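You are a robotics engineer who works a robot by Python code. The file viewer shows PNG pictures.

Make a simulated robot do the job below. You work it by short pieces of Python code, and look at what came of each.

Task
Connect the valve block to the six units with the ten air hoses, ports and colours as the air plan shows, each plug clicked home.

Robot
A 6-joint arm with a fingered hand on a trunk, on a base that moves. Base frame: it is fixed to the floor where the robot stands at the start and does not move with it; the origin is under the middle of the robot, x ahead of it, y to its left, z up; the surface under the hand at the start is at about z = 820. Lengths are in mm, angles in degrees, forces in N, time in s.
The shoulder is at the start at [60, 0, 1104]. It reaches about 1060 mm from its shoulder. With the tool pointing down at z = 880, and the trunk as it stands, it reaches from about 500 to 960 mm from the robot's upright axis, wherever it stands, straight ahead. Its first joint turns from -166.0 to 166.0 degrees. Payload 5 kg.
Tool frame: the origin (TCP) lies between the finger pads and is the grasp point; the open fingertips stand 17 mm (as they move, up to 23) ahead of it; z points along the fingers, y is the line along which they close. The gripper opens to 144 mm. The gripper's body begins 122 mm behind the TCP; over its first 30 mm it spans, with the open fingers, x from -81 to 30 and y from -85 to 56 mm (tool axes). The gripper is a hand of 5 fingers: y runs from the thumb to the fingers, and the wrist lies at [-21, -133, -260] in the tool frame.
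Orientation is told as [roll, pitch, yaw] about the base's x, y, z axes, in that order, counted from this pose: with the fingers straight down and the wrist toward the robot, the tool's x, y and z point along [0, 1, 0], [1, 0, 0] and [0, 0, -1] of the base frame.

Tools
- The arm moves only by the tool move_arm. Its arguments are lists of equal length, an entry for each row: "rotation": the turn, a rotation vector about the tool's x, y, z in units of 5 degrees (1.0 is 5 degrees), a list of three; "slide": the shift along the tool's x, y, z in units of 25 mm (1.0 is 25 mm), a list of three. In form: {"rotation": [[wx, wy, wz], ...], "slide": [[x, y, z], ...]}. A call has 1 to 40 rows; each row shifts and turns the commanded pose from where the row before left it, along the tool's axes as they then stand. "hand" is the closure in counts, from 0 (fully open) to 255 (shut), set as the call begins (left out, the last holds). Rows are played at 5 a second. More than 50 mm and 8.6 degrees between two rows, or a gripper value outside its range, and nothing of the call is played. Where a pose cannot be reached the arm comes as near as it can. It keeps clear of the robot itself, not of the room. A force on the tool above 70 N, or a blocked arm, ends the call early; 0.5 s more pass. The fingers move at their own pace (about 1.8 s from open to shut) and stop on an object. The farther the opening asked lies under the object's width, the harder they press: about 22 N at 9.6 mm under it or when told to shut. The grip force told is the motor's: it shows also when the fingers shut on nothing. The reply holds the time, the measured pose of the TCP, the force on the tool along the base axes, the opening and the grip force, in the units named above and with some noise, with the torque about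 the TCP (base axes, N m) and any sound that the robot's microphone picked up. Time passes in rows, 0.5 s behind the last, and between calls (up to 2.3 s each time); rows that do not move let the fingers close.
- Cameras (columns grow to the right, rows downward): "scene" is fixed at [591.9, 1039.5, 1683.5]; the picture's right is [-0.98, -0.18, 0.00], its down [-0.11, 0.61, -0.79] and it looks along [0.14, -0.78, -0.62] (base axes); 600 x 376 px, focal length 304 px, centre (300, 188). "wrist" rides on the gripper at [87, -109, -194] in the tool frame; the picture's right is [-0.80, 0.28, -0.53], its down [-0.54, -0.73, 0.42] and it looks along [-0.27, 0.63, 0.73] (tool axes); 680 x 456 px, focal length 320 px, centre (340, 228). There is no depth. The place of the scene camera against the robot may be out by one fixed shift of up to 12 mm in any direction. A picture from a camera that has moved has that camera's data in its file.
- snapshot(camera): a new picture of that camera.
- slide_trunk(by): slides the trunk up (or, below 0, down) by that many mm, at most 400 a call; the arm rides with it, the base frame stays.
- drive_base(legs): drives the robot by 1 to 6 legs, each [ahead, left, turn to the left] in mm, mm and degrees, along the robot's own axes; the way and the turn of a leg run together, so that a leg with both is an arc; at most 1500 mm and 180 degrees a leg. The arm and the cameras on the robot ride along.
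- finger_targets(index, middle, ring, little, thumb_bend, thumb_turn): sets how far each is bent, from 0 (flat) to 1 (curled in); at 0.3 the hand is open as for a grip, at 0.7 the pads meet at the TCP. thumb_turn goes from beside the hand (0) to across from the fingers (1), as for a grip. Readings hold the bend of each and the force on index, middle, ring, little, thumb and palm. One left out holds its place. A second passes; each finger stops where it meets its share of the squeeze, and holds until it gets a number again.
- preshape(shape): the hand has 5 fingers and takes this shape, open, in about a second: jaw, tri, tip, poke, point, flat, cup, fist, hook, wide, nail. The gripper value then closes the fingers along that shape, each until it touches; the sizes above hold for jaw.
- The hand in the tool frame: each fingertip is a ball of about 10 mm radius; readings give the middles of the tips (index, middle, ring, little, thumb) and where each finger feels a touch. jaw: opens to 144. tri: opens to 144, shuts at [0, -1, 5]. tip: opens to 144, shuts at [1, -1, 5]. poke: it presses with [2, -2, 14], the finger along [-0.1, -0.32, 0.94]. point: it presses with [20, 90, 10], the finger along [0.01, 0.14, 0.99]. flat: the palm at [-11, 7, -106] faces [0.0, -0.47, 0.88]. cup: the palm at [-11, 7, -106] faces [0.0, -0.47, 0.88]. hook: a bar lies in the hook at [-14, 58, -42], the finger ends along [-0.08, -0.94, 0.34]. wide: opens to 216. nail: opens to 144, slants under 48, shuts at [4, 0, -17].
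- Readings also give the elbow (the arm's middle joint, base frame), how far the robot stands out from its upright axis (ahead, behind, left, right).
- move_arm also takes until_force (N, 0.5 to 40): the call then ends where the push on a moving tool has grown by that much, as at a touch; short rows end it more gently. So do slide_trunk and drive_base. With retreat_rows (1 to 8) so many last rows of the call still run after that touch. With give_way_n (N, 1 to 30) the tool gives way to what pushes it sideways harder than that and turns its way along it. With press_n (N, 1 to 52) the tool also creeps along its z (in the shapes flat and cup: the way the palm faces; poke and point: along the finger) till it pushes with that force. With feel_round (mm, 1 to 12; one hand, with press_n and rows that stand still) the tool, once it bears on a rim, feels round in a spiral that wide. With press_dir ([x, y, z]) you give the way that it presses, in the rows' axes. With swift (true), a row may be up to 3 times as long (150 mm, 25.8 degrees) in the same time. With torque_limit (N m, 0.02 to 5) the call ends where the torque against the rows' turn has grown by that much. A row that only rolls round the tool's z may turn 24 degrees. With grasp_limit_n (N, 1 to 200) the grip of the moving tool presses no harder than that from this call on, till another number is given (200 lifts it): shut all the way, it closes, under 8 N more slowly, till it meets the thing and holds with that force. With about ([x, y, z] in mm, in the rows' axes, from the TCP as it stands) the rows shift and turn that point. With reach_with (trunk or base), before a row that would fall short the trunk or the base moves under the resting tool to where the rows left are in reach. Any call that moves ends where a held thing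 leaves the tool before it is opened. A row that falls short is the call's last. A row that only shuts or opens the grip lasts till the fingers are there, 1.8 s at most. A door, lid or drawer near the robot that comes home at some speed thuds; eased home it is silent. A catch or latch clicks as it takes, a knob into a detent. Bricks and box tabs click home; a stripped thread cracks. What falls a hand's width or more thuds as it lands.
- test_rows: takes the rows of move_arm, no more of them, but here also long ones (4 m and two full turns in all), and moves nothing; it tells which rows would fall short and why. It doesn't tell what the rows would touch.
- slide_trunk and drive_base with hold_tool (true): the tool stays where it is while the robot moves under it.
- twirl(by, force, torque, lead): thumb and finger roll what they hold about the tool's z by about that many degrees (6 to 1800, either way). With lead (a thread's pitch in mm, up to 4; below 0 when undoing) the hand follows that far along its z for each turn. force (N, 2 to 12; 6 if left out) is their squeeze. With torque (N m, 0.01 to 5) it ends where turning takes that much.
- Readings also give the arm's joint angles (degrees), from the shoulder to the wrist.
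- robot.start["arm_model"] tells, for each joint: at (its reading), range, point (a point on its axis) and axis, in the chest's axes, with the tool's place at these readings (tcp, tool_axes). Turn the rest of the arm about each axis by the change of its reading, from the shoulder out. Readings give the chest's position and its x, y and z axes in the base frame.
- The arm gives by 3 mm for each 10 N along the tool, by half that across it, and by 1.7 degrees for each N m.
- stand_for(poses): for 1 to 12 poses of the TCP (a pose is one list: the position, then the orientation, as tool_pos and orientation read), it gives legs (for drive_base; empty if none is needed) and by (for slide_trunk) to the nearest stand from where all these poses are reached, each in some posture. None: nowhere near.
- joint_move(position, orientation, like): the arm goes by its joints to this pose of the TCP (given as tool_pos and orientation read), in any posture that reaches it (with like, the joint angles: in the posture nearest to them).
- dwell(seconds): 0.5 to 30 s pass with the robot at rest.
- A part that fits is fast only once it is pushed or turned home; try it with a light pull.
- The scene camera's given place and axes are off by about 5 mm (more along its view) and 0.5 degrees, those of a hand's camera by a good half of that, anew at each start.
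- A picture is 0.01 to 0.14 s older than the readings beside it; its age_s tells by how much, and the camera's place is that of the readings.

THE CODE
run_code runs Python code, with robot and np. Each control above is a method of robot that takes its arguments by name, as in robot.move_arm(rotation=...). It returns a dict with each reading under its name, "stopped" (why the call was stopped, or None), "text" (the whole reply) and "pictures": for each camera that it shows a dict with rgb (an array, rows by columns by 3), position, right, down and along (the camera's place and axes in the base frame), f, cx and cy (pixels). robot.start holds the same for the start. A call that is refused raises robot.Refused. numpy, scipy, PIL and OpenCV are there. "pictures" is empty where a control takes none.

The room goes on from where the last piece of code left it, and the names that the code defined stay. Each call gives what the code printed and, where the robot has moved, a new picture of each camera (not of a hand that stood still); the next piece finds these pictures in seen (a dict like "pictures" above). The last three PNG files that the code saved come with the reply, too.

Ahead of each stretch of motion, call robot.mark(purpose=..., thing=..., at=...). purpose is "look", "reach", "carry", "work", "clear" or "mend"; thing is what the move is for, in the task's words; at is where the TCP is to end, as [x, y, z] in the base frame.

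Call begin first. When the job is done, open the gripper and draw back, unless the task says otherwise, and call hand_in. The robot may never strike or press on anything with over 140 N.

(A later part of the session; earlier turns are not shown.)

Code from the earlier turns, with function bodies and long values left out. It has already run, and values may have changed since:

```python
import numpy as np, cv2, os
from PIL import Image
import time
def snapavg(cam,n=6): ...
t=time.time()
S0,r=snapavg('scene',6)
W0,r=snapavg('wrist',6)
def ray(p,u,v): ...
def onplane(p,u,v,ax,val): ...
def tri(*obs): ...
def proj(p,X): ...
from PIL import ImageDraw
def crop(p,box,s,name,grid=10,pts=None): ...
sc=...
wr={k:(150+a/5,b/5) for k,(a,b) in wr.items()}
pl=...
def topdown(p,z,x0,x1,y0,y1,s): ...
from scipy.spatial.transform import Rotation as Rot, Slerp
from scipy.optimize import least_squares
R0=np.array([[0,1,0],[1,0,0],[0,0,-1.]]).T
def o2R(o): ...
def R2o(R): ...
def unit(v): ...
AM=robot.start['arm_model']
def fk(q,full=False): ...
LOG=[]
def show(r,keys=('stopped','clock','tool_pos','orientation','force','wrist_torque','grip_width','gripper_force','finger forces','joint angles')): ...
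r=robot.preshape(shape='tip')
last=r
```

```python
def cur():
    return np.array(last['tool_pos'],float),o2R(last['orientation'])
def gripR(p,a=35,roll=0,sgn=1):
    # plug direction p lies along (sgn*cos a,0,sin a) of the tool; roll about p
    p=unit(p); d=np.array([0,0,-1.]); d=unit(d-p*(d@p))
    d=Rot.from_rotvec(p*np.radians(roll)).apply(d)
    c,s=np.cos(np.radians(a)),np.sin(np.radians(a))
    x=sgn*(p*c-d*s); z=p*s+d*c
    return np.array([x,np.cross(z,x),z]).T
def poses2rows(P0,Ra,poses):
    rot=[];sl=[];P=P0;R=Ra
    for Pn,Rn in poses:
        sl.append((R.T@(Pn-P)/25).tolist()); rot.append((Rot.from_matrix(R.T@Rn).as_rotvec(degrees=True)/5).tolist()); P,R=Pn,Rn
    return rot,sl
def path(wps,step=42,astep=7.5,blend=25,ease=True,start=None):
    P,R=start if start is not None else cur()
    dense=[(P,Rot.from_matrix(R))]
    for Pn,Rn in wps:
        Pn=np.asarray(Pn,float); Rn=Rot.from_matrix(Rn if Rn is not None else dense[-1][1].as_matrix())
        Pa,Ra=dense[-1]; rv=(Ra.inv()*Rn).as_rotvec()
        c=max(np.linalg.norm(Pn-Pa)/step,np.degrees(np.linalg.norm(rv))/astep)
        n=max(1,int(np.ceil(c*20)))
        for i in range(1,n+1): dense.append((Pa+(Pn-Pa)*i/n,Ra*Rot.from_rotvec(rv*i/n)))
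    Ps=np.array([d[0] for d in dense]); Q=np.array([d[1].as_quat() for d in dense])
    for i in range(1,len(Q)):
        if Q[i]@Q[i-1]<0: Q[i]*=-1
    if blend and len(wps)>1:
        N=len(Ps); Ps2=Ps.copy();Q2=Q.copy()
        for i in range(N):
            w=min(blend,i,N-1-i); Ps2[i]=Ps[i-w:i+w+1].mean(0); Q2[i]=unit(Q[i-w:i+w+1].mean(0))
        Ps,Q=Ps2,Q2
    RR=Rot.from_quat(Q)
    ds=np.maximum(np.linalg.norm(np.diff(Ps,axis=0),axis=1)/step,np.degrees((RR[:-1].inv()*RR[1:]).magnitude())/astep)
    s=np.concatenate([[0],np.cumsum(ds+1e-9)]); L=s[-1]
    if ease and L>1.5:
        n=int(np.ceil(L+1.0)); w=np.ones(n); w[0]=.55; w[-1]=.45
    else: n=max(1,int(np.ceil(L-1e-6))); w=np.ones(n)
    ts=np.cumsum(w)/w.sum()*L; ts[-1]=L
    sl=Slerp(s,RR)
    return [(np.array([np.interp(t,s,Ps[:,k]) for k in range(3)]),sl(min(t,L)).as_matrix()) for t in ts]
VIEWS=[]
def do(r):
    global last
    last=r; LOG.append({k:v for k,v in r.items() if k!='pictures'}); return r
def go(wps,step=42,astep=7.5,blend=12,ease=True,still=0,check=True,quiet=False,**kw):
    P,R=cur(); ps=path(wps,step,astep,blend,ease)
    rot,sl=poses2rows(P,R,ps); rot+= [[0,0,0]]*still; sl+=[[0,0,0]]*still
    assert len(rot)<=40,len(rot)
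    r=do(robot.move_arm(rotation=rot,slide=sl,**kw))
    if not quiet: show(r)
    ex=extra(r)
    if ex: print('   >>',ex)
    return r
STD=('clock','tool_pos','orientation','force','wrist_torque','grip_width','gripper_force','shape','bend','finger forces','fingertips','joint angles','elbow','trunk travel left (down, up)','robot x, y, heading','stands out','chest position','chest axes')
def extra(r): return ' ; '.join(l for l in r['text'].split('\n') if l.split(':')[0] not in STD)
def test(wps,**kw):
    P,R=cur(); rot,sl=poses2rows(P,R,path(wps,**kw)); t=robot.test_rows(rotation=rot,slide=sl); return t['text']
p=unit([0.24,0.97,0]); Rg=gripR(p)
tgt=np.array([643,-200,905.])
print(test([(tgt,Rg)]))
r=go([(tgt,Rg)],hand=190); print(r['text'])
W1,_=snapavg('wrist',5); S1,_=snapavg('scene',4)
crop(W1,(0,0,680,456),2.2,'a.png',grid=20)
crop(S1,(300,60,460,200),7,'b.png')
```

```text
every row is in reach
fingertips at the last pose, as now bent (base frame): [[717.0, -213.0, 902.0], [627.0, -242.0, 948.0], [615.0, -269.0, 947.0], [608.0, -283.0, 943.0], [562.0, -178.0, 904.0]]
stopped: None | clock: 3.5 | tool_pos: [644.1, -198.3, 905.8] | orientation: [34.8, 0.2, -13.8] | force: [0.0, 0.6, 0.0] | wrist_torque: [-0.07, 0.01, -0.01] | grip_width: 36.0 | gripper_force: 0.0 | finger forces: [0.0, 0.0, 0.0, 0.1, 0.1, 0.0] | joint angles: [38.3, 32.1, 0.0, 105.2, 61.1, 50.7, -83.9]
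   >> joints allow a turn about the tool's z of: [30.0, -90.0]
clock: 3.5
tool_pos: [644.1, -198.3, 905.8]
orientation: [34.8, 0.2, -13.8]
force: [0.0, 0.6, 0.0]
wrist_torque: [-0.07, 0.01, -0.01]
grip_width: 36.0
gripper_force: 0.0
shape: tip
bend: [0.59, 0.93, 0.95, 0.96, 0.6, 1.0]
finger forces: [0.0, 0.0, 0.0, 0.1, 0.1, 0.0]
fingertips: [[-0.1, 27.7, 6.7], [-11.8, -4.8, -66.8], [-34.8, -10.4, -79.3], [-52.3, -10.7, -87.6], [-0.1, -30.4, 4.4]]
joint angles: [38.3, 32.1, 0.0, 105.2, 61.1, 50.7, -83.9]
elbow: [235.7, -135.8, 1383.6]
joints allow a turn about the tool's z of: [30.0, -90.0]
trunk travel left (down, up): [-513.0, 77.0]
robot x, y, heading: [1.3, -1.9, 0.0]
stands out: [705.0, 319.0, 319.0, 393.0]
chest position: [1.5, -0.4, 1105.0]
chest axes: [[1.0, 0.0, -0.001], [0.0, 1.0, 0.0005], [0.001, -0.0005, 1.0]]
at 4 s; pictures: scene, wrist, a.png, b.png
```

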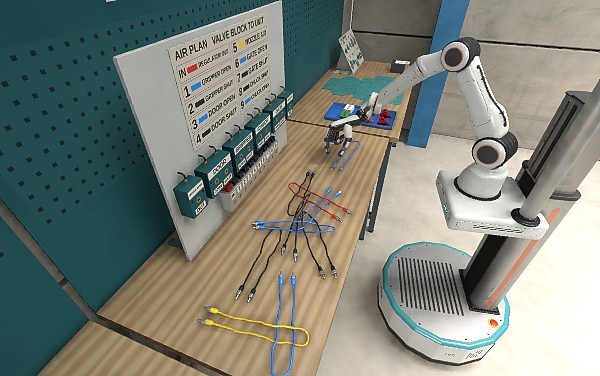

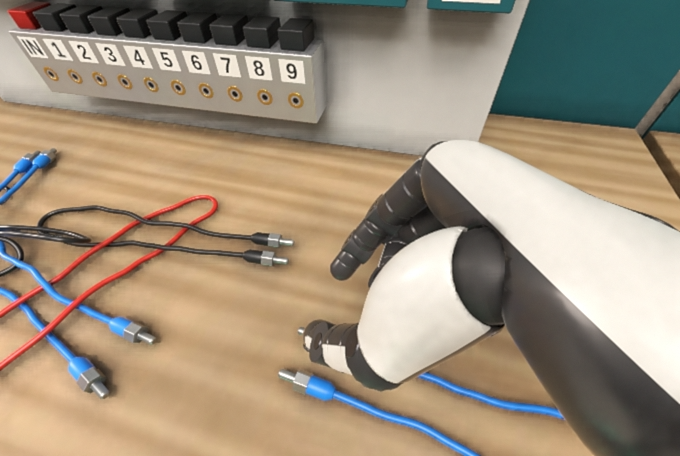

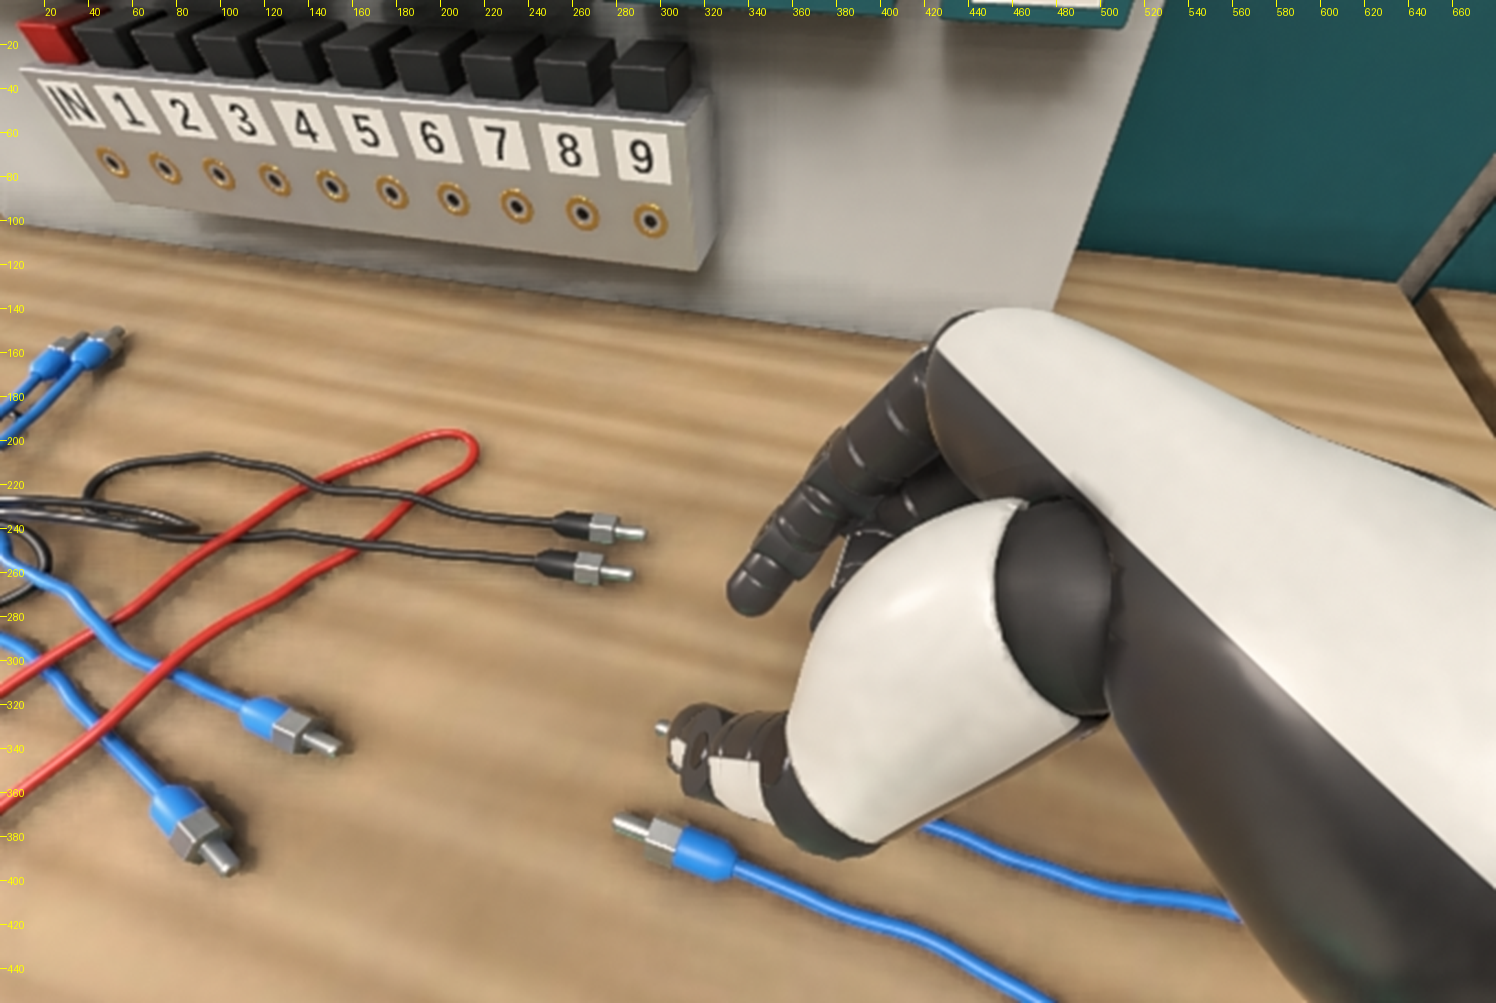

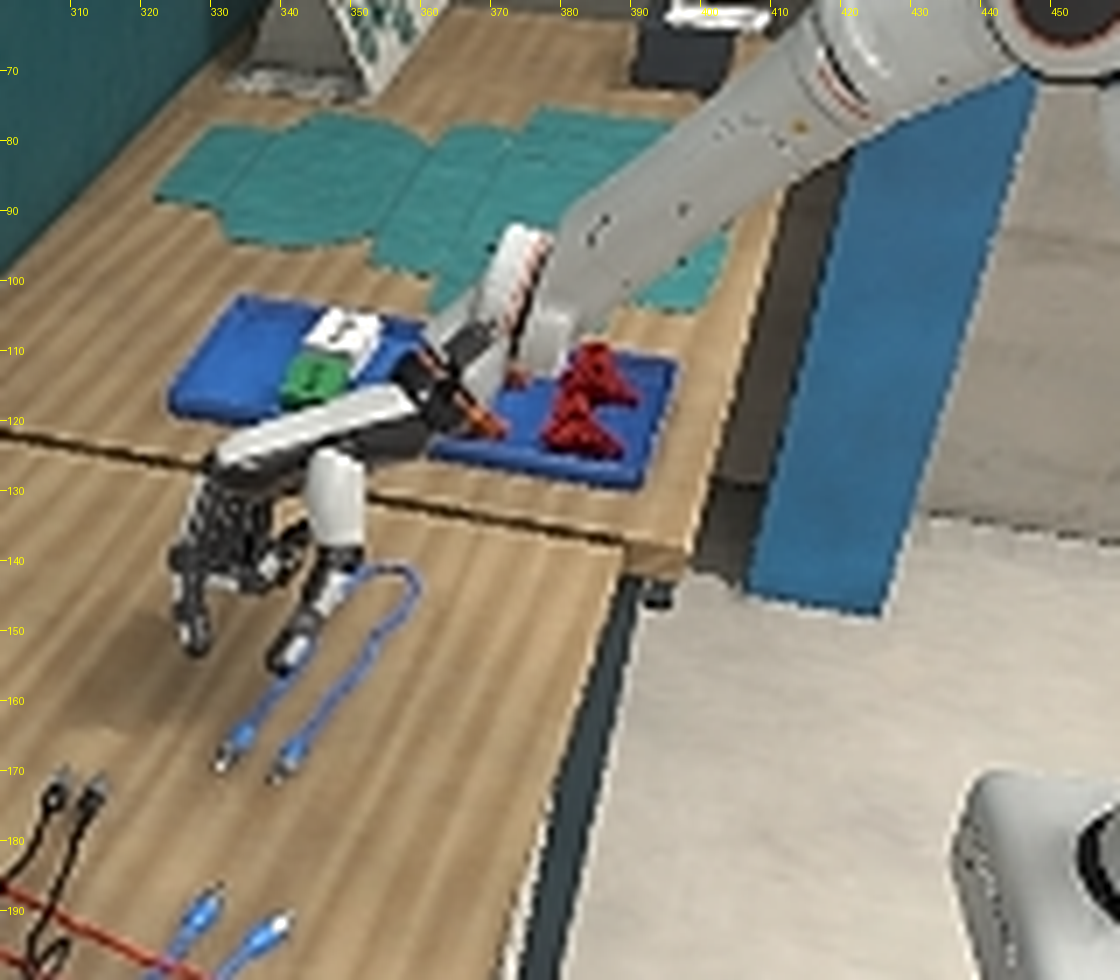

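```python
crop(W1,(190,70,320,120),11,'a.png',grid=5)
crop(W1,(235,220,365,410),7,'b.png',grid=5)
crop(W0,(195,160,265,275),11,'c.png',grid=5)
```

```text
at 4 s; pictures: a.png, b.png, c.png
```

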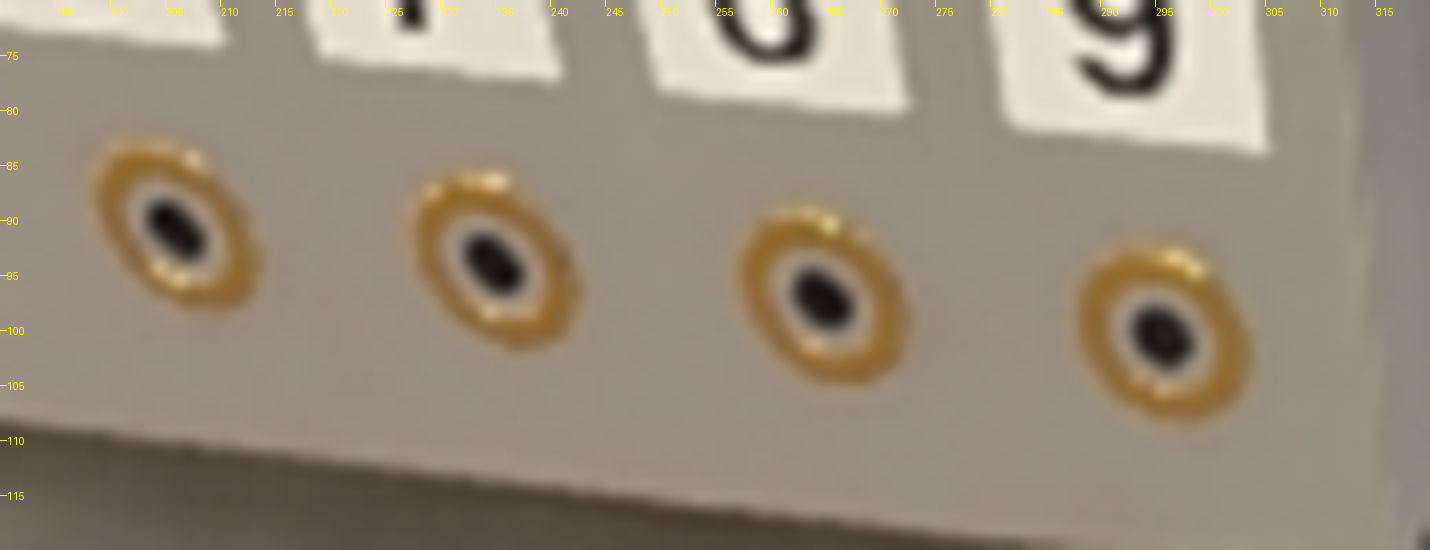

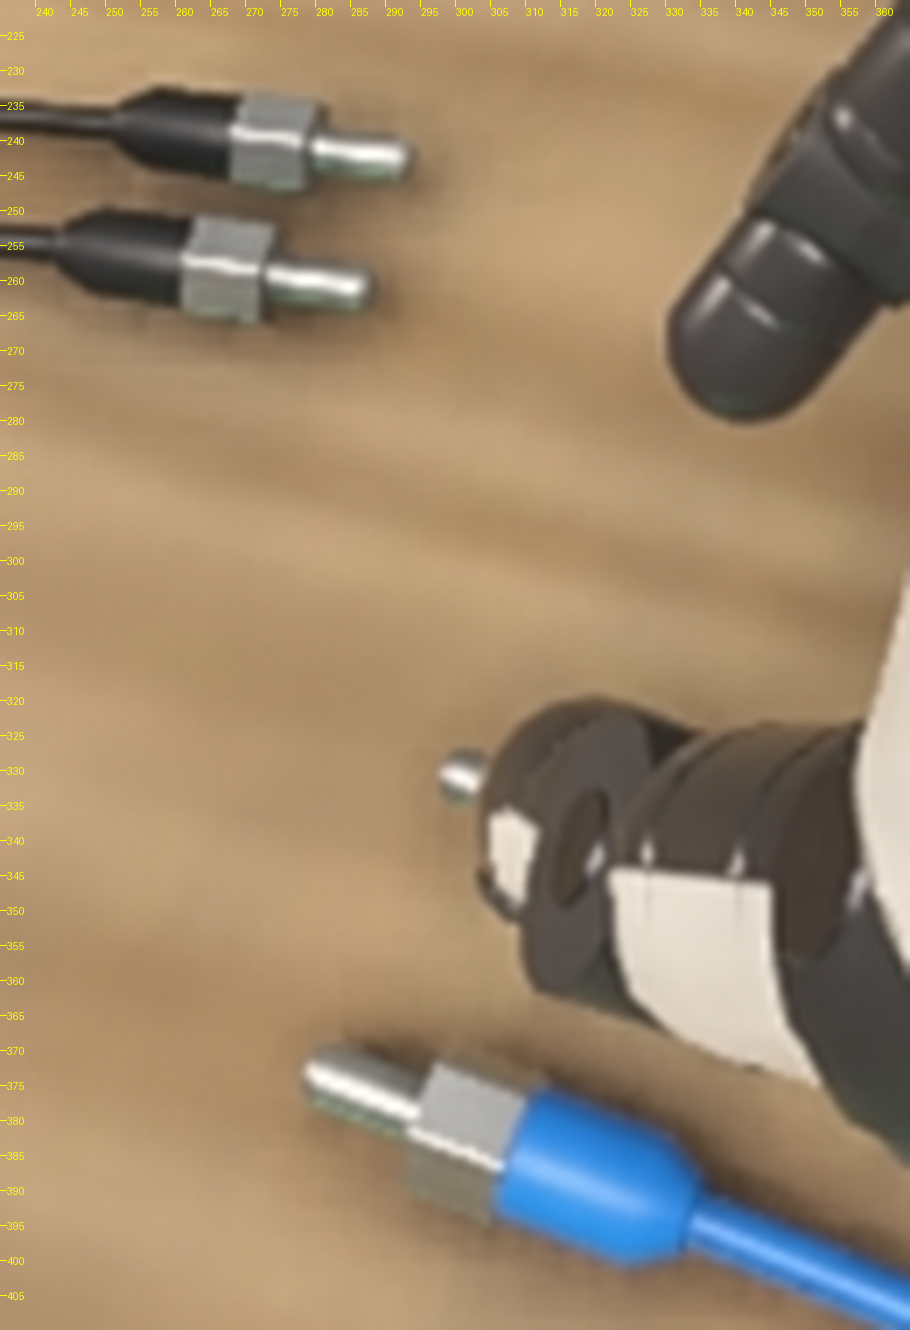

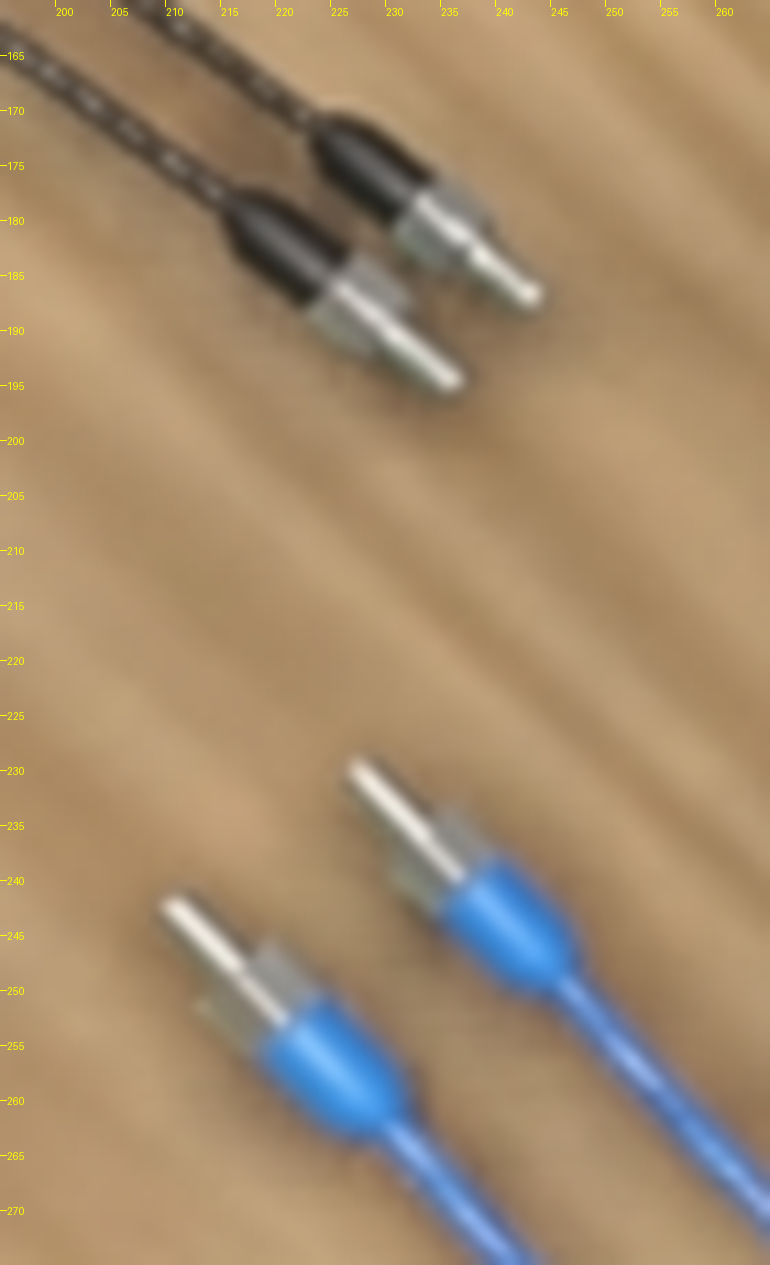

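```python
def darkc(p,u,v,r=3.0,it=4):
    g=np.asarray(p['rgb']).astype(float)[...,0]
    for _ in range(it):
        x0,y0=int(u-r-2),int(v-r-2); x0=max(x0,0);y0=max(y0,0)
        sub=g[y0:y0+int(2*r+6),x0:x0+int(2*r+6)]
        Y,X=np.mgrid[0:sub.shape[0],0:sub.shape[1]]; X=X+x0+.5;Y=Y+y0+.5
        m=np.clip(r+.5-np.hypot(X-u,Y-v),0,1)
        lo=sub[m>.5].min(); hi=np.percentile(sub[m>0],70)
        w=np.clip(hi-.25*(hi-lo)-sub,0,None)*m
        u,v=(w*X).sum()/w.sum(),(w*Y).sum()/w.sum()
    return u,v
VN=['vIN','v1','v2','v3','v4','v5','v6','v7','v8','v9']
w1={k:darkc(W1,a/2.2,b/2.2,3.5) for k,(a,b) in zip(VN,[(112,162),(165,168),(219,174),(275,180),(332,186),(392,193),(453,199),(517,206),(583,213),(650,220)])}
w0={k:darkc(W0,*wr[k],3) for k in wr}
w1.update({'k1a_tip':(235+412/7,220+159/7),'k1b_tip':(235+375/7,220+289/7),'b1b_tip':(235+304/7,220+1072/7),'b1a_tip':(235+439/7,220+772/7),
 'k1a_rear':(235+112/7,220+125/7),'k1b_rear':(235+55/7,220+245/7),'b1b_rear':(235+697/7,220+1216/7)})
w0.update({'k1a_tip':(195+543/11,160+300/11),'k1b_tip':(195+465/11,160+387/11),'b1b_tip':(195+163/11,160+898/11),'b1a_tip':(195+349/11,160+760/11),
 'k1a_rear':(195+312/11,160+128/11),'k1b_rear':(195+224/11,160+203/11),'b1b_rear':(195+388/11,160+1126/11),'b1a_rear':(195+566/11,160+982/11)})
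X={}
for k in w1:
    if k in w0:
        X[k],e=tri((W0,*w0[k]),(W1,*w1[k])); print(k,X[k].round(1),e)
print(np.linalg.norm(np.diff([X[k] for k in VN[2:]],axis=0),axis=1))
for k in('k1a','k1b','b1b'): print(k,np.linalg.norm(X[k+'_tip']-X[k+'_rear']))
P,R=cur()
print('cam in tool',R.T@(W1['position']-P),R.T@W1['right'],R.T@W1['down'],R.T@W1['along'])
print('tips px',[proj(W1,P+R@np.array(t)) for t in last['fingertips']])
```

```text
v2 [970.7 154.7 915.4] [0.2, 0.2]
v3 [961.6 112.8 916. ] [0.3, 0.3]
v4 [954.   71.9 915.7] [0.2, 0.2]
v5 [945.6  30.5 915.9] [0.3, 0.3]
v6 [937.1 -10.8 916. ] [0.3, 0.3]
v7 [929.1 -52.1 915.9] [0.4, 0.4]
v8 [921.7 -93.1 915.5] [0.4, 0.4]
v9 [ 912.7 -134.5  916. ] [0.5, 0.5]
k1a_tip [ 752.5 -143.8  830. ] [0.4, 0.4]
k1b_tip [ 726.1 -141.8  830.7] [0.2, 0.2]
b1b_tip [ 611.8 -150.3  827.7] [0.2, 0.2]
b1a_tip [ 649.5 -162.   830. ] [0.0, 0.0]
k1a_rear [755.7 -94.  831.9] [0.2, 0.2]
k1b_rear [731.1 -90.6 831.9] [0.3, 0.3]
b1b_rear [ 598.5 -199.3  824.8] [0.4, 0.4]
[42.92 41.57 42.29 42.17 42.05 41.66 42.4 ]
k1a 49.95930485678767
k1b 51.44104038103504
b1b 50.87335989819611
cam in tool [  86.24 -109.14 -194.73] [-0.8   0.28 -0.53] [-0.54 -0.73  0.42] [-0.27  0.63  0.73]
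tips px [array([339.99, 268.96]), array([408.01, 282.64]), array([452.42, 304.78]), array([486.47, 316.67]), array([317.6 , 336.57])]
at 4 s; pictures: none, as the robot has not moved
```

```python
ZP=829.
tip=onplane(W0,*w0['b1a_tip'],2,ZP); rear=onplane(W0,*w0['b1a_rear'],2,ZP); tip1=onplane(W1,*w1['b1a_tip'],2,ZP)
p=unit(tip-rear); print(tip,tip1,rear,p,np.linalg.norm(tip-rear))
G=(tip+tip1)/2-33*p
PIN=np.array([0,-1.3,5.3])
Rg=gripR(p,35,0)
T=G-Rg@PIN
print(G,T)
r=go([(T+[0,0,24],Rg)],hand=209,step=30); print(r['fingertips'])
W2,_=snapavg('wrist',4)
def plugpts(tip,p):
    p=unit(p);a=unit(np.cross(p,[0,0,1.]));b=np.cross(p,a);out=[]
    for s,rr in((0.5,3.2),(15,3.2),(15,8),(27,8),(45,7.5),(51,3)):
        th=np.linspace(0,2*np.pi,25); out.append(tip-p*s+rr*(np.outer(np.cos(th),a)+np.outer(np.sin(th),b)))
    return out
def crop2(pic,box,s,name,curves=(),pts=None,grid=5):
    box=[int(round(b)) for b in box]
    crop(pic,box,s,name,grid=grid,pts=pts); im=Image.open(name); d=ImageDraw.Draw(im)
    for c in curves:
        uv=(proj(pic,c)-box[:2])*s; d.line([tuple(q) for q in uv],fill=(255,0,255),width=1)
    im.save(name)
crop2(W2,(260,260,380,380),8,'a.png',plugpts((tip+tip1)/2,p))
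```

```text
[ 649.99 -161.99  829.  ] [ 649.91 -161.78  829.  ] [ 635.11 -211.73  829.  ] [0.29 0.96 0.  ] 51.91459354724011
[ 640.5 -193.5  829. ] [ 640.87 -196.79  833.34]
stopped: None | clock: 5.2 | tool_pos: [640.0, -196.6, 857.3] | orientation: [35.3, -0.1, -16.7] | force: [-0.7, -0.6, -0.2] | wrist_torque: [0.0, -0.02, 0.01] | grip_width: 23.2 | gripper_force: 0.0 | finger forces: [0.0, 0.1, 0.0, 0.0, 0.0, 0.0] | joint angles: [38.3, 36.1, 0.0, 108.0, 72.0, 47.6, -92.8]
   >> joints allow a turn about the tool's z of: [20.0, -80.0]
[[0.3, 23.1, 6.2], [-11.8, -4.8, -66.8], [-34.8, -10.4, -79.3], [-52.1, -12.4, -88.3], [-1.1, -23.7, 4.7]]
at 5 s; pictures: scene, wrist, a.png
```

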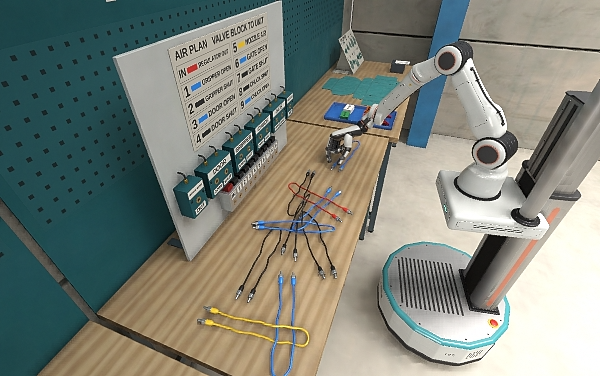

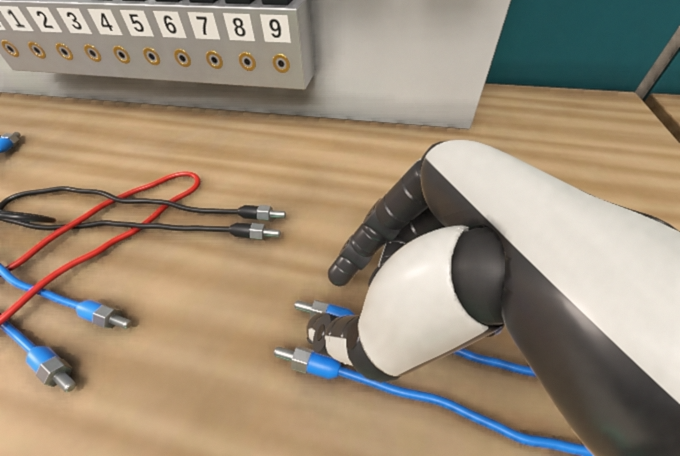

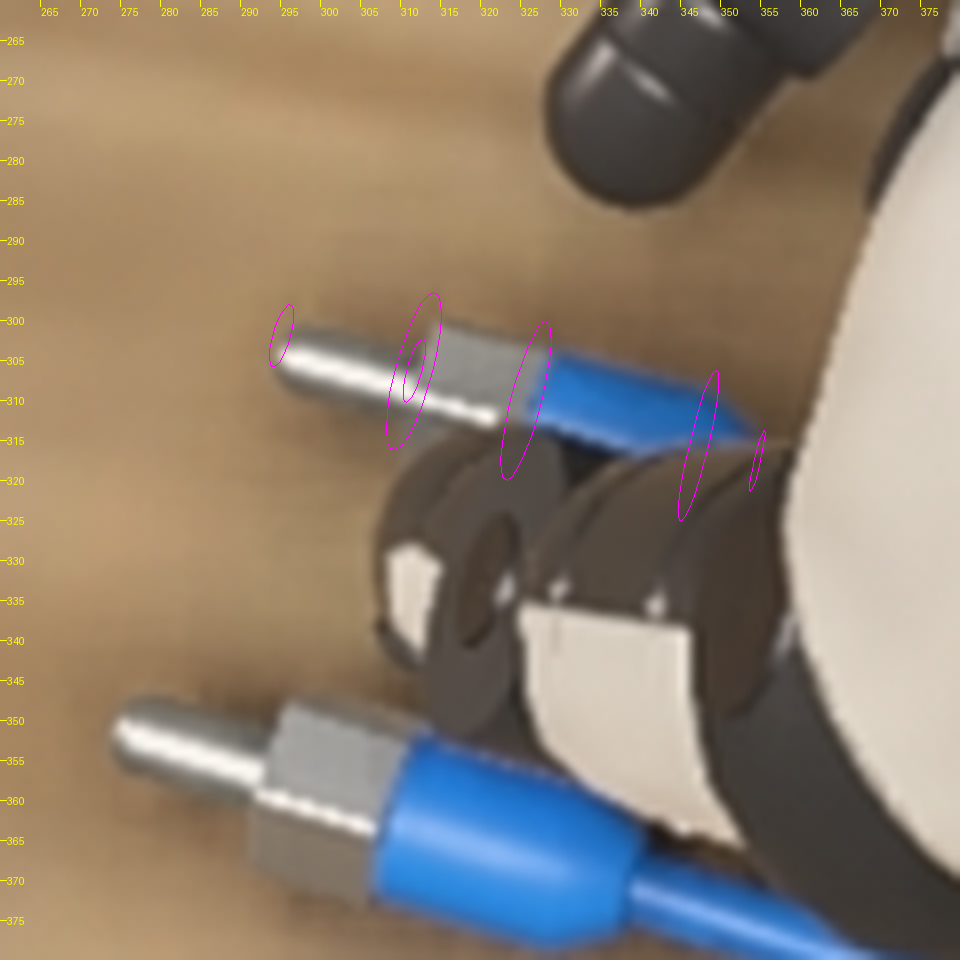

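```python
for i in range(4):
    q=robot.snapshot(camera='wrist'); pp=q['pictures']['wrist']; print(pp['position'],pp['along']*100,pp['right']*100,list(q.keys()))
def camR(p):
    M=np.array([p['right'],p['down'],p['along']]).T; U,_,Vt=np.linalg.svd(M); return U@Vt
def findports(pic,names,X3,r=3.5):
    out={}
    for k in names:
        u,v=proj(pic,X3[k])
        if 8<u<672 and 8<v<448: out[k]=darkc(pic,*darkc(pic,u,v,r+1.5,2),r)
    return out
du=unit(X['v2']-X['v9']); X['v1']=X['v2']+42*du; X['vIN']=X['v2']+84*du
w2=findports(W2,VN,X); print(w2)
w2.update({'b1a_tip':(260+272/8,260+352/8),'b1b_tip':(260+113/8,260+729/8),'b1b_rear':(260+633/8,260+885/8)})
crop(W2,(220,195,300,250),12,'a.png',grid=5)
crop(W2,(0,20,310,90),5,'b.png',pts=list(w2.values()))
```

```text
[ 521.1 -204.3 1065.8] [ 66.15   1.52 -74.98] [ -0.36 -99.97  -2.35] ['stopped', 'text', 'taken', 'pictures']
[ 521.1 -204.3 1065.8] [ 66.15   1.52 -74.98] [ -0.36 -99.97  -2.35] ['stopped', 'text', 'taken', 'pictures']
[ 521.1 -204.3 1065.8] [ 66.15   1.52 -74.98] [ -0.36 -99.97  -2.35] ['stopped', 'text', 'taken', 'pictures']
[ 521.1 -204.3 1065.8] [ 66.15   1.52 -74.98] [ -0.36 -99.97  -2.35] ['stopped', 'text', 'taken', 'pictures']
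{'vIN': (np.float64(10.294365015382192), np.float64(48.79938386093411)), 'v1': (np.float64(36.92362585249671), np.float64(50.26405182330686)), 'v2': (np.float64(64.41085679922462), np.float64(51.85765753266989)), 'v3': (np.float64(92.57390095274987), np.float64(53.250205300080445)), 'v4': (np.float64(121.75426063591297), np.float64(54.97384729932778)), 'v5': (np.float64(151.66397613244217), np.float64(56.576620107002356)), 'v6': (np.float64(182.55200429054256), np.float64(58.31575352940038)), 'v7': (np.float64(214.35607341555928), np.float64(59.99315566330984)), 'v8': (np.float64(247.1960160964829), np.float64(61.83045542059439)), 'v9': (np.float64(281.08961824085554), np.float64(63.63312379972347))}
at 5 s; pictures: a.png, b.png
```

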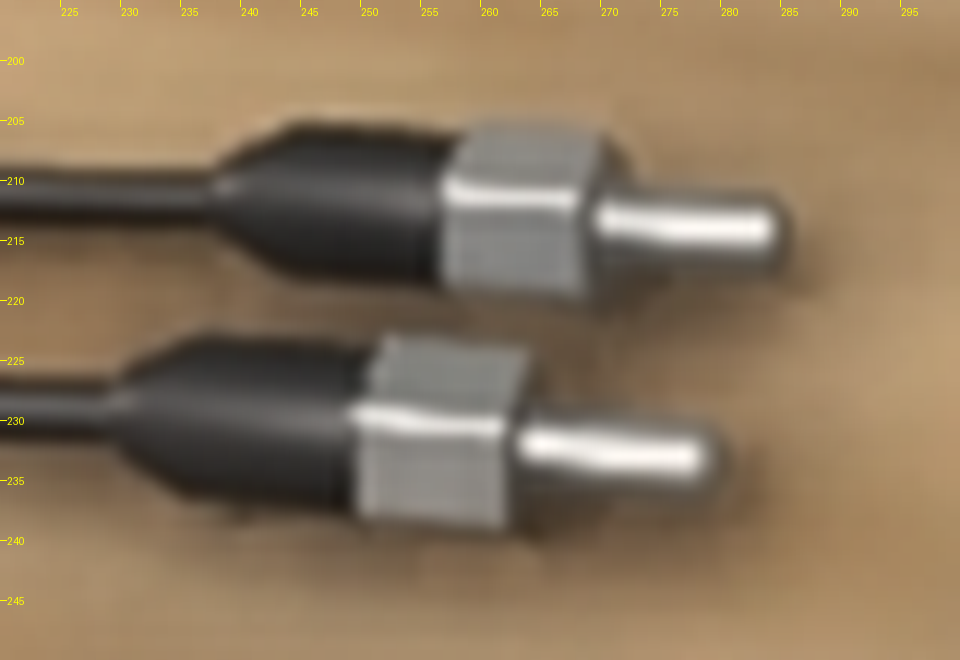

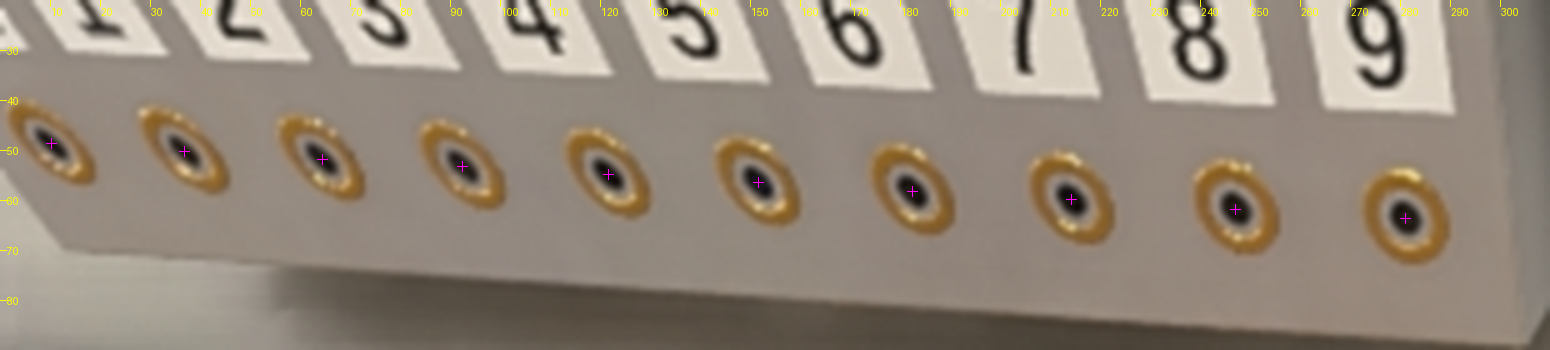

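```python
for W,rr in((W0,robot.start),(W1,LOG[0]),(W2,LOG[1])):
    P=np.array(rr['tool_pos']);R=o2R(rr['orientation']); print(R.T@(W['position']-P),Rot.from_matrix(R.T@camR(W)).as_rotvec(degrees=True))
w2.update({'k1a_tip':(220+790/12,195+230/12),'k1b_tip':(220+725/12,195+462/12),'k1a_rear':(220+213/12,195+200/12),'k1b_rear':(220+112/12,195+410/12)})
s0=dict(sc)
s0.update({'b1a_tip':(230+706/7,130+280/7),'b1b_tip':(230+760/7,130+294/7)})
OBS=[('w',W0,w0),('w',W1,w1),('w',W2,w2),('s',S0,s0)]
UN=['reg','doO','doS','grO','grS','chO','chS','gaO','gaS','noz']
CT=np.array([87,-109,-194.]); RCT=o2R(LOG[1]['orientation']).T@camR(W2)
FT=[(np.array([-0.1,27.7,6.7]),(341.4,269.0)),(np.array([0.3,23.1,6.2]),(260+635/8,260+117/8))]
def board(b):
    th=b[3]; n=np.array([np.cos(th),np.sin(th),0]); u=np.array([-np.sin(th),np.cos(th),0]); o=b[:3]
    D={k:o+u*b[4]*(9-i) for i,k in enumerate(VN)}
    for i,k in enumerate(UN): D[k]=o+u*b[7+i]+n*b[5]+np.array([0,0,b[6]])
    return D,n,u
def corr(p,d):
    Rc=camR(p); Rn=Rc@Rot.from_rotvec(d[3:6],degrees=True).as_matrix()
    q=dict(p); q['position']=p['position']+Rc@d[:3]; q['right'],q['down'],q['along']=Rn.T; return q
def BA(OBS,b0,verbose=True,sp=0.3,sr=0.08):
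    free=sorted({k for _,_,o in OBS for k in o if k not in VN+UN and sum(k in oo for _,_,oo in OBS)>1})
    f0=[tri(*[(p,*o[k]) for _,p,o in OBS if k in o])[0] for k in free]
    nw=len(OBS)
    def unpack(x): return x[:17],x[17:23],x[23:29],x[29:29+6*nw].reshape(nw,6),x[29+6*nw:].reshape(-1,3)
    def res(x,det=False):
        b,he,se,vn,fp=unpack(x); D,n,u=board(b); D.update(zip(free,fp)); out=[];dd=[]
        for i,(t,p,o) in enumerate(OBS):
            q=corr(p,he if t=='w' else se)
            if t=='w':
                # reading noise acts about the TCP
                Rc=camR(p); tcp=p['position']-Rc@RCT.T@CT; dR=Rot.from_rotvec(vn[i,3:],degrees=True).as_matrix()
                q['position']=tcp+dR@(q['position']-tcp)+vn[i,:3]
                for kk in('right','down','along'): q[kk]=dR@q[kk]
            ks=[k for k in o if k in D]
            e=proj(q,np.array([D[k] for k in ks]))-np.array([o[k] for k in ks])
            sg=np.array([(0.2 if k in VN+UN else 0.5) if t=='w' else 0.35 for k in ks])
            out+=list((e/sg[:,None]).ravel()); dd.append(float(np.sqrt((e**2).mean()).round(2)))
        q=corr({'position':CT,'right':RCT[:,0],'down':RCT[:,1],'along':RCT[:,2],'f':W0['f'],'cx':340,'cy':228},he)
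        for t3,uv in FT: out+=list((proj(q,t3)-uv)/1.0)
        out+=list(he[:3]/1.8)+list(he[3:]/0.2)+list(se[:3]/8)+list(se[3:]/0.4)+list((vn[:,:3]/sp).ravel())+list((vn[:,3:]/sr).ravel())
        return dd if det else np.array(out)
    x0=np.concatenate([b0,np.zeros(12+6*nw),np.ravel(f0)])
    s=least_squares(res,x0,loss='soft_l1',f_scale=2); b,he,se,vn,fp=unpack(s.x)
    cov=np.linalg.pinv(s.jac.T@s.jac); sd=np.sqrt(np.diag(cov))
    if verbose:
        print('rms',res(s.x,True)); print('b',b,np.degrees(b[3]));print('sd',sd[:17]); print('he',he,sd[17:23]); print('se',se,sd[23:29]); print('vn',vn)
        for k,v in zip(free,fp): print(k,v)
    return b,he,se
b0=np.array([912.7,-134.5,916,np.radians(-11.2),42,0,155,540,440,380,280,220,135,75,-25,-85,-180])
bb,HE,SE=BA(OBS,b0)
```

```text
[  87.25 -111.5  -196.45] [-35.09  45.89 142.1 ]
[  86.24 -109.14 -194.73] [-35.04  45.91 142.24]
[  86.69 -111.31 -194.33] [-35.03  46.01 142.19]
rms [0.11, 0.1, 0.09, 0.13]
b [ 912.3  -133.13  915.27   -0.19   42.09   -0.27  155.53  555.39  455.06  395.17  294.01  234.96  134.59   74.34  -26.27  -86.43 -181.22] -11.016604637091918
sd [1.76 0.84 1.45 0.   0.14 1.19 0.76 2.54 2.48 2.46 2.46 2.5  2.58 0.62 0.48 0.49 0.64]
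he [ 0.43 -0.45 -0.77 -0.05 -0.13 -0.08] [0.66 0.82 1.56 0.12 0.09 0.11]
se [  1.19   9.96 -10.15  -0.68   0.12   0.25] [5.76 5.34 4.86 0.21 0.23 0.25]
vn [[ 0.01  0.08 -0.02  0.01  0.01  0.03]
 [-0.47  0.06 -0.25 -0.01  0.08  0.04]
 [ 0.45 -0.17  0.27  0.02 -0.06 -0.05]
 [ 0.    0.   -0.   -0.    0.   -0.  ]]
b1a_tip [ 650.36 -160.9   825.84]
b1b_rear [ 598.61 -198.54  820.65]
b1b_tip [ 611.4  -149.51  825.92]
k1a_rear [757.27 -91.89 828.36]
k1a_tip [ 754.36 -142.4   826.  ]
k1b_rear [732.39 -88.7  828.76]
k1b_tip [ 728.51 -139.99  825.35]
at 5 s; pictures: none, as the robot has not moved
```

```python
for nm,rr in(('start',robot.start),('last',last)):
    W=rr['pictures']['wrist'];P=np.array(rr['tool_pos']);R=o2R(rr['orientation']); print(nm,P,W['position'],R.T@(W['position']-P),Rot.from_matrix(R.T@camR(W)).as_rotvec(degrees=True),W['age_s'])
print(W0['position'],W1['position'],W2['position'],seen['wrist']['position'])
print(robot.test_rows(rotation=[[0,0,0]],slide=[[0,0,0]]))
for rr in [robot.start]+LOG:
    P,R=fk(rr['joint angles']); C=np.array(rr['chest axes']).T
    print(np.array(rr['chest position'])+C@P,rr['tool_pos'],R2o(C@R),rr['orientation'])
```

```text
start [ 449.8 -256.3 1180.4] [ 338.6 -169.  1377. ] [  87.25 -111.5  -196.45] [-35.09  45.89 142.1 ] 0.022
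Traceback (most recent call last):
  File "code11", line 3, in <module>
    W=rr['pictures']['wrist'];P=np.array(rr['tool_pos']);R=o2R(rr['orientation']); print(nm,P,W['position'],R.T@(W['position']-P),Rot.from_matrix(R.T@camR(W)).as_rotvec(degrees=True),W['age_s'])
      ~~~~~~~~~~~~~~^^^^^^^^^
KeyError: 'wrist'
at 5 s; pictures: none, as the robot has not moved
```

```python
print(W0['position'],W1['position'],W2['position'],seen['wrist']['position'])
print(robot.test_rows(rotation=[[0,0,0]],slide=[[0,0,0]]))
for rr in [robot.start]+LOG:
    P,R=fk(rr['joint angles']); C=np.array(rr['chest axes']).T
    print(np.array(rr['chest position'])+C@P,rr['tool_pos'],R2o(C@R),rr['orientation'])
for W in (W0,W1,W2):
    Rt=camR(W)@RCT.T; print(W['position']-Rt@CT,R2o(Rt))
```

```text
[ 338.6 -169.  1377. ] [ 529.2 -211.6 1115.3] [ 521.1 -204.3 1065.8] [ 521.1 -204.3 1065.8]
{'stopped': None, 'text': 'every row is in reach\nfingertips at the last pose, as now bent (base frame): [[662.0, -201.0, 853.0], [620.0, -242.0, 906.0], [608.0, -266.0, 902.0], [601.0, -283.0, 900.0], [617.0, -189.0, 854.0]]', 'every row is in reach': '', 'fingertips at the last pose, as now bent (base frame)': [[662.0, -201.0, 853.0], [620.0, -242.0, 906.0], [608.0, -266.0, 902.0], [601.0, -283.0, 900.0], [617.0, -189.0, 854.0]], 'pictures': {}}
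[ 448.41 -255.92 1181.81] [449.8, -256.3, 1180.4] [-0.09  0.01 -0.07] [0.1, 0.0, -0.2]
[ 643.68 -197.77  906.53] [644.1, -198.3, 905.8] [ 34.77   0.24 -13.72] [34.8, 0.2, -13.8]
[ 639.69 -195.45  858.62] [640.0, -196.6, 857.3] [ 35.34  -0.16 -16.71] [35.3, -0.1, -16.7]
[ 447.17 -256.24 1182.87] [ 0.01  0.07 -0.14]
[ 643.41 -199.24  905.8 ] [ 34.79   0.28 -13.8 ]
[ 637.66 -196.36  857.39] [ 35.3  -0.1 -16.7]
at 5 s; pictures: scene, wrist
```

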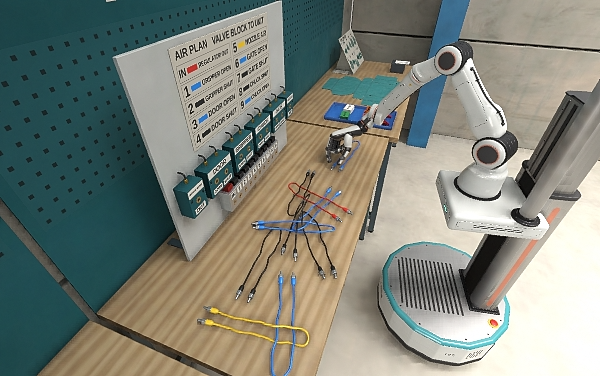

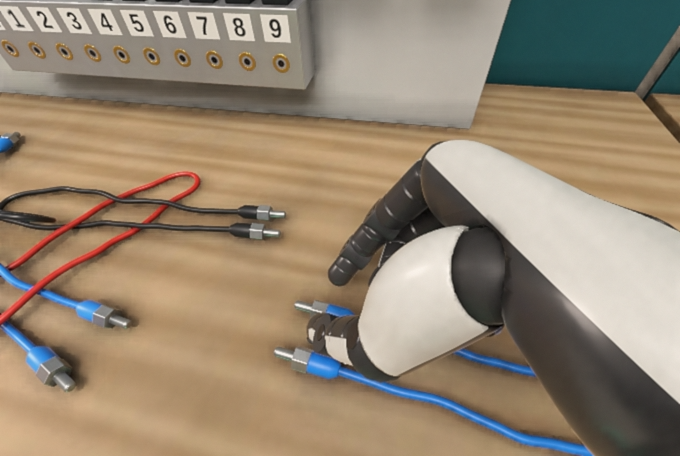

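```python
def fromtool(W,rr):
    P=np.array(rr['tool_pos'],float);R=o2R(rr['orientation']); q=dict(W); q['position']=P+R@CT; q['right'],q['down'],q['along']=(R@RCT).T; return q
OBSb=[('w',fromtool(W0,robot.start),w0),('w',fromtool(W1,LOG[0]),w1),('w',fromtool(W2,LOG[1]),w2),('s',S0,s0)]
print('--- told');_=BA(OBS,b0,sp=1.0)
print('--- tool');_=BA(OBSb,b0,sp=1.0)
```

```text
--- told
rms [0.1, 0.08, 0.07, 0.13]
b [ 911.49 -133.56  915.66   -0.19   41.98   -0.29  155.21  554.14  454.03  394.27  293.33  234.41  134.27   74.22  -26.15  -86.17 -180.76] -11.032592819746789
sd [2.26 1.13 1.9  0.   0.18 1.19 0.87 2.87 2.71 2.64 2.56 2.56 2.59 0.65 0.49 0.56 0.83]
he [ 0.27 -0.19 -0.34 -0.03 -0.1  -0.08] [0.68 0.84 1.65 0.13 0.1  0.12]
se [ 1.39  8.92 -7.12 -0.69  0.14  0.24] [5.86 5.35 5.68 0.21 0.24 0.26]
vn [[ 0.18  0.29 -0.4  -0.02  0.02  0.01]
 [-0.69 -0.03 -0.29 -0.02  0.02  0.02]
 [ 0.54 -0.41  0.76  0.03 -0.03 -0.03]
 [ 0.   -0.   -0.   -0.    0.    0.  ]]
b1a_tip [ 650.   -161.26  826.79]
b1b_rear [ 598.2  -198.75  822.49]
b1b_tip [ 611.21 -149.9   826.85]
k1a_rear [756.46 -92.59 829.39]
k1a_tip [ 753.27 -142.95  827.35]
k1b_rear [731.65 -89.43 829.82]
k1b_tip [ 727.45 -140.58  826.84]
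--- tool
rms [0.09, 0.09, 0.07, 0.13]
b [ 911.36 -133.59  916.77   -0.19   41.8    -0.4   154.25  551.62  451.91  392.38  291.85  233.17  133.44   73.8   -26.13  -85.87 -179.99] -11.06318532913695
sd [2.2  1.13 1.92 0.   0.17 1.18 0.85 2.8  2.67 2.61 2.54 2.54 2.58 0.65 0.49 0.55 0.81]
he [ 0.16  0.02 -0.43  0.03 -0.08 -0.1 ] [0.68 0.84 1.65 0.14 0.11 0.13]
se [ 1.54  8.08 -1.7  -0.67  0.11  0.29] [5.84 5.3  5.38 0.21 0.24 0.26]
vn [[-0.11  0.24 -0.21 -0.05  0.03  0.05]
 [ 0.17 -0.52 -0.59 -0.01  0.03 -0.  ]
 [-0.03  0.18  0.94  0.06 -0.05 -0.04]
 [-0.   -0.    0.    0.    0.    0.  ]]
b1a_tip [ 651.12 -161.13  828.06]
b1b_rear [ 599.38 -198.43  824.41]
b1b_tip [ 612.51 -149.83  828.11]
k1a_rear [757.11 -92.81 830.74]
k1a_tip [ 753.94 -142.92  828.7 ]
k1b_rear [732.36 -89.69 831.2 ]
k1b_tip [ 728.16 -140.58  828.26]
at 5 s; pictures: none, as the robot has not moved
```

```python
def mixcam(W,rr,he=np.array([0.2,-0.1,-0.4,0.0,-0.09,-0.09])):
    q=fromtool(W,rr); q['position']=(q['position']+W['position'])/2
    Rm=Rot.from_matrix([camR(q),camR(W)]).mean().as_matrix(); q['right'],q['down'],q['along']=Rm.T
    return corr(q,he) if he is not None else q
def wpic(n=3):
    W,_=snapavg('wrist',n); q=mixcam(W,last); q['raw']=mixcam(W,last,None); q['P'],q['R']=cur(); return q
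tip=np.array([650.6,-161.2,827.4]); G=tip-33*p; PIN=np.array([0,-0.5,5.4])
T=G-Rg@PIN
r=go([(T+[0,0,6],Rg),(T+[0,0,-3],Rg)],step=9,blend=0,ease=False,until_force=2.5); print(r['fingertips'])
P,R=cur(); print([ (P+R@np.array(t)).round(1) for t in r['fingertips']])
W3=wpic()
crop2(W3,(270,240,390,360),8,'a.png',plugpts(tip,p))
```

```text
stopped: stopped in row 4: the force on the tool changed by as much as was asked; the commanded pose now lies on the row's line, as far along as the tool got | clock: 6.8 | tool_pos: [639.9, -197.0, 837.6] | orientation: [34.9, -0.2, -16.7] | force: [0.4, 0.6, 0.9] | wrist_torque: [0.0, 0.03, 0.04] | grip_width: 23.6 | gripper_force: 0.1 | finger forces: [0.0, 0.0, 0.0, 0.0, 1.3, 0.0] | joint angles: [38.2, 38.2, 0.0, 107.7, 74.3, 47.0, -95.7]
   >> touch: [-, -, -, -, [-8.5, -25.8, 16.9]] ; joints allow a turn about the tool's z of: [20.0, -80.0] ; stopped in row 4: the force on the tool changed by as much as was asked; the commanded pose now lies on the row's line, as far along as the tool got
[[0.3, 23.1, 6.2], [-11.8, -4.8, -66.8], [-34.8, -10.4, -79.3], [-52.1, -12.4, -88.3], [0.2, -24.0, 3.4]]
[array([ 663.1, -200. ,  832.8]), array([ 621.4, -241.4,  885.6]), array([ 608.5, -264.8,  882.7]), array([ 601.1, -282.7,  880.2]), array([ 617.5, -188.1,  834.8])]
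at 7 s; pictures: scene, wrist, a.png
```

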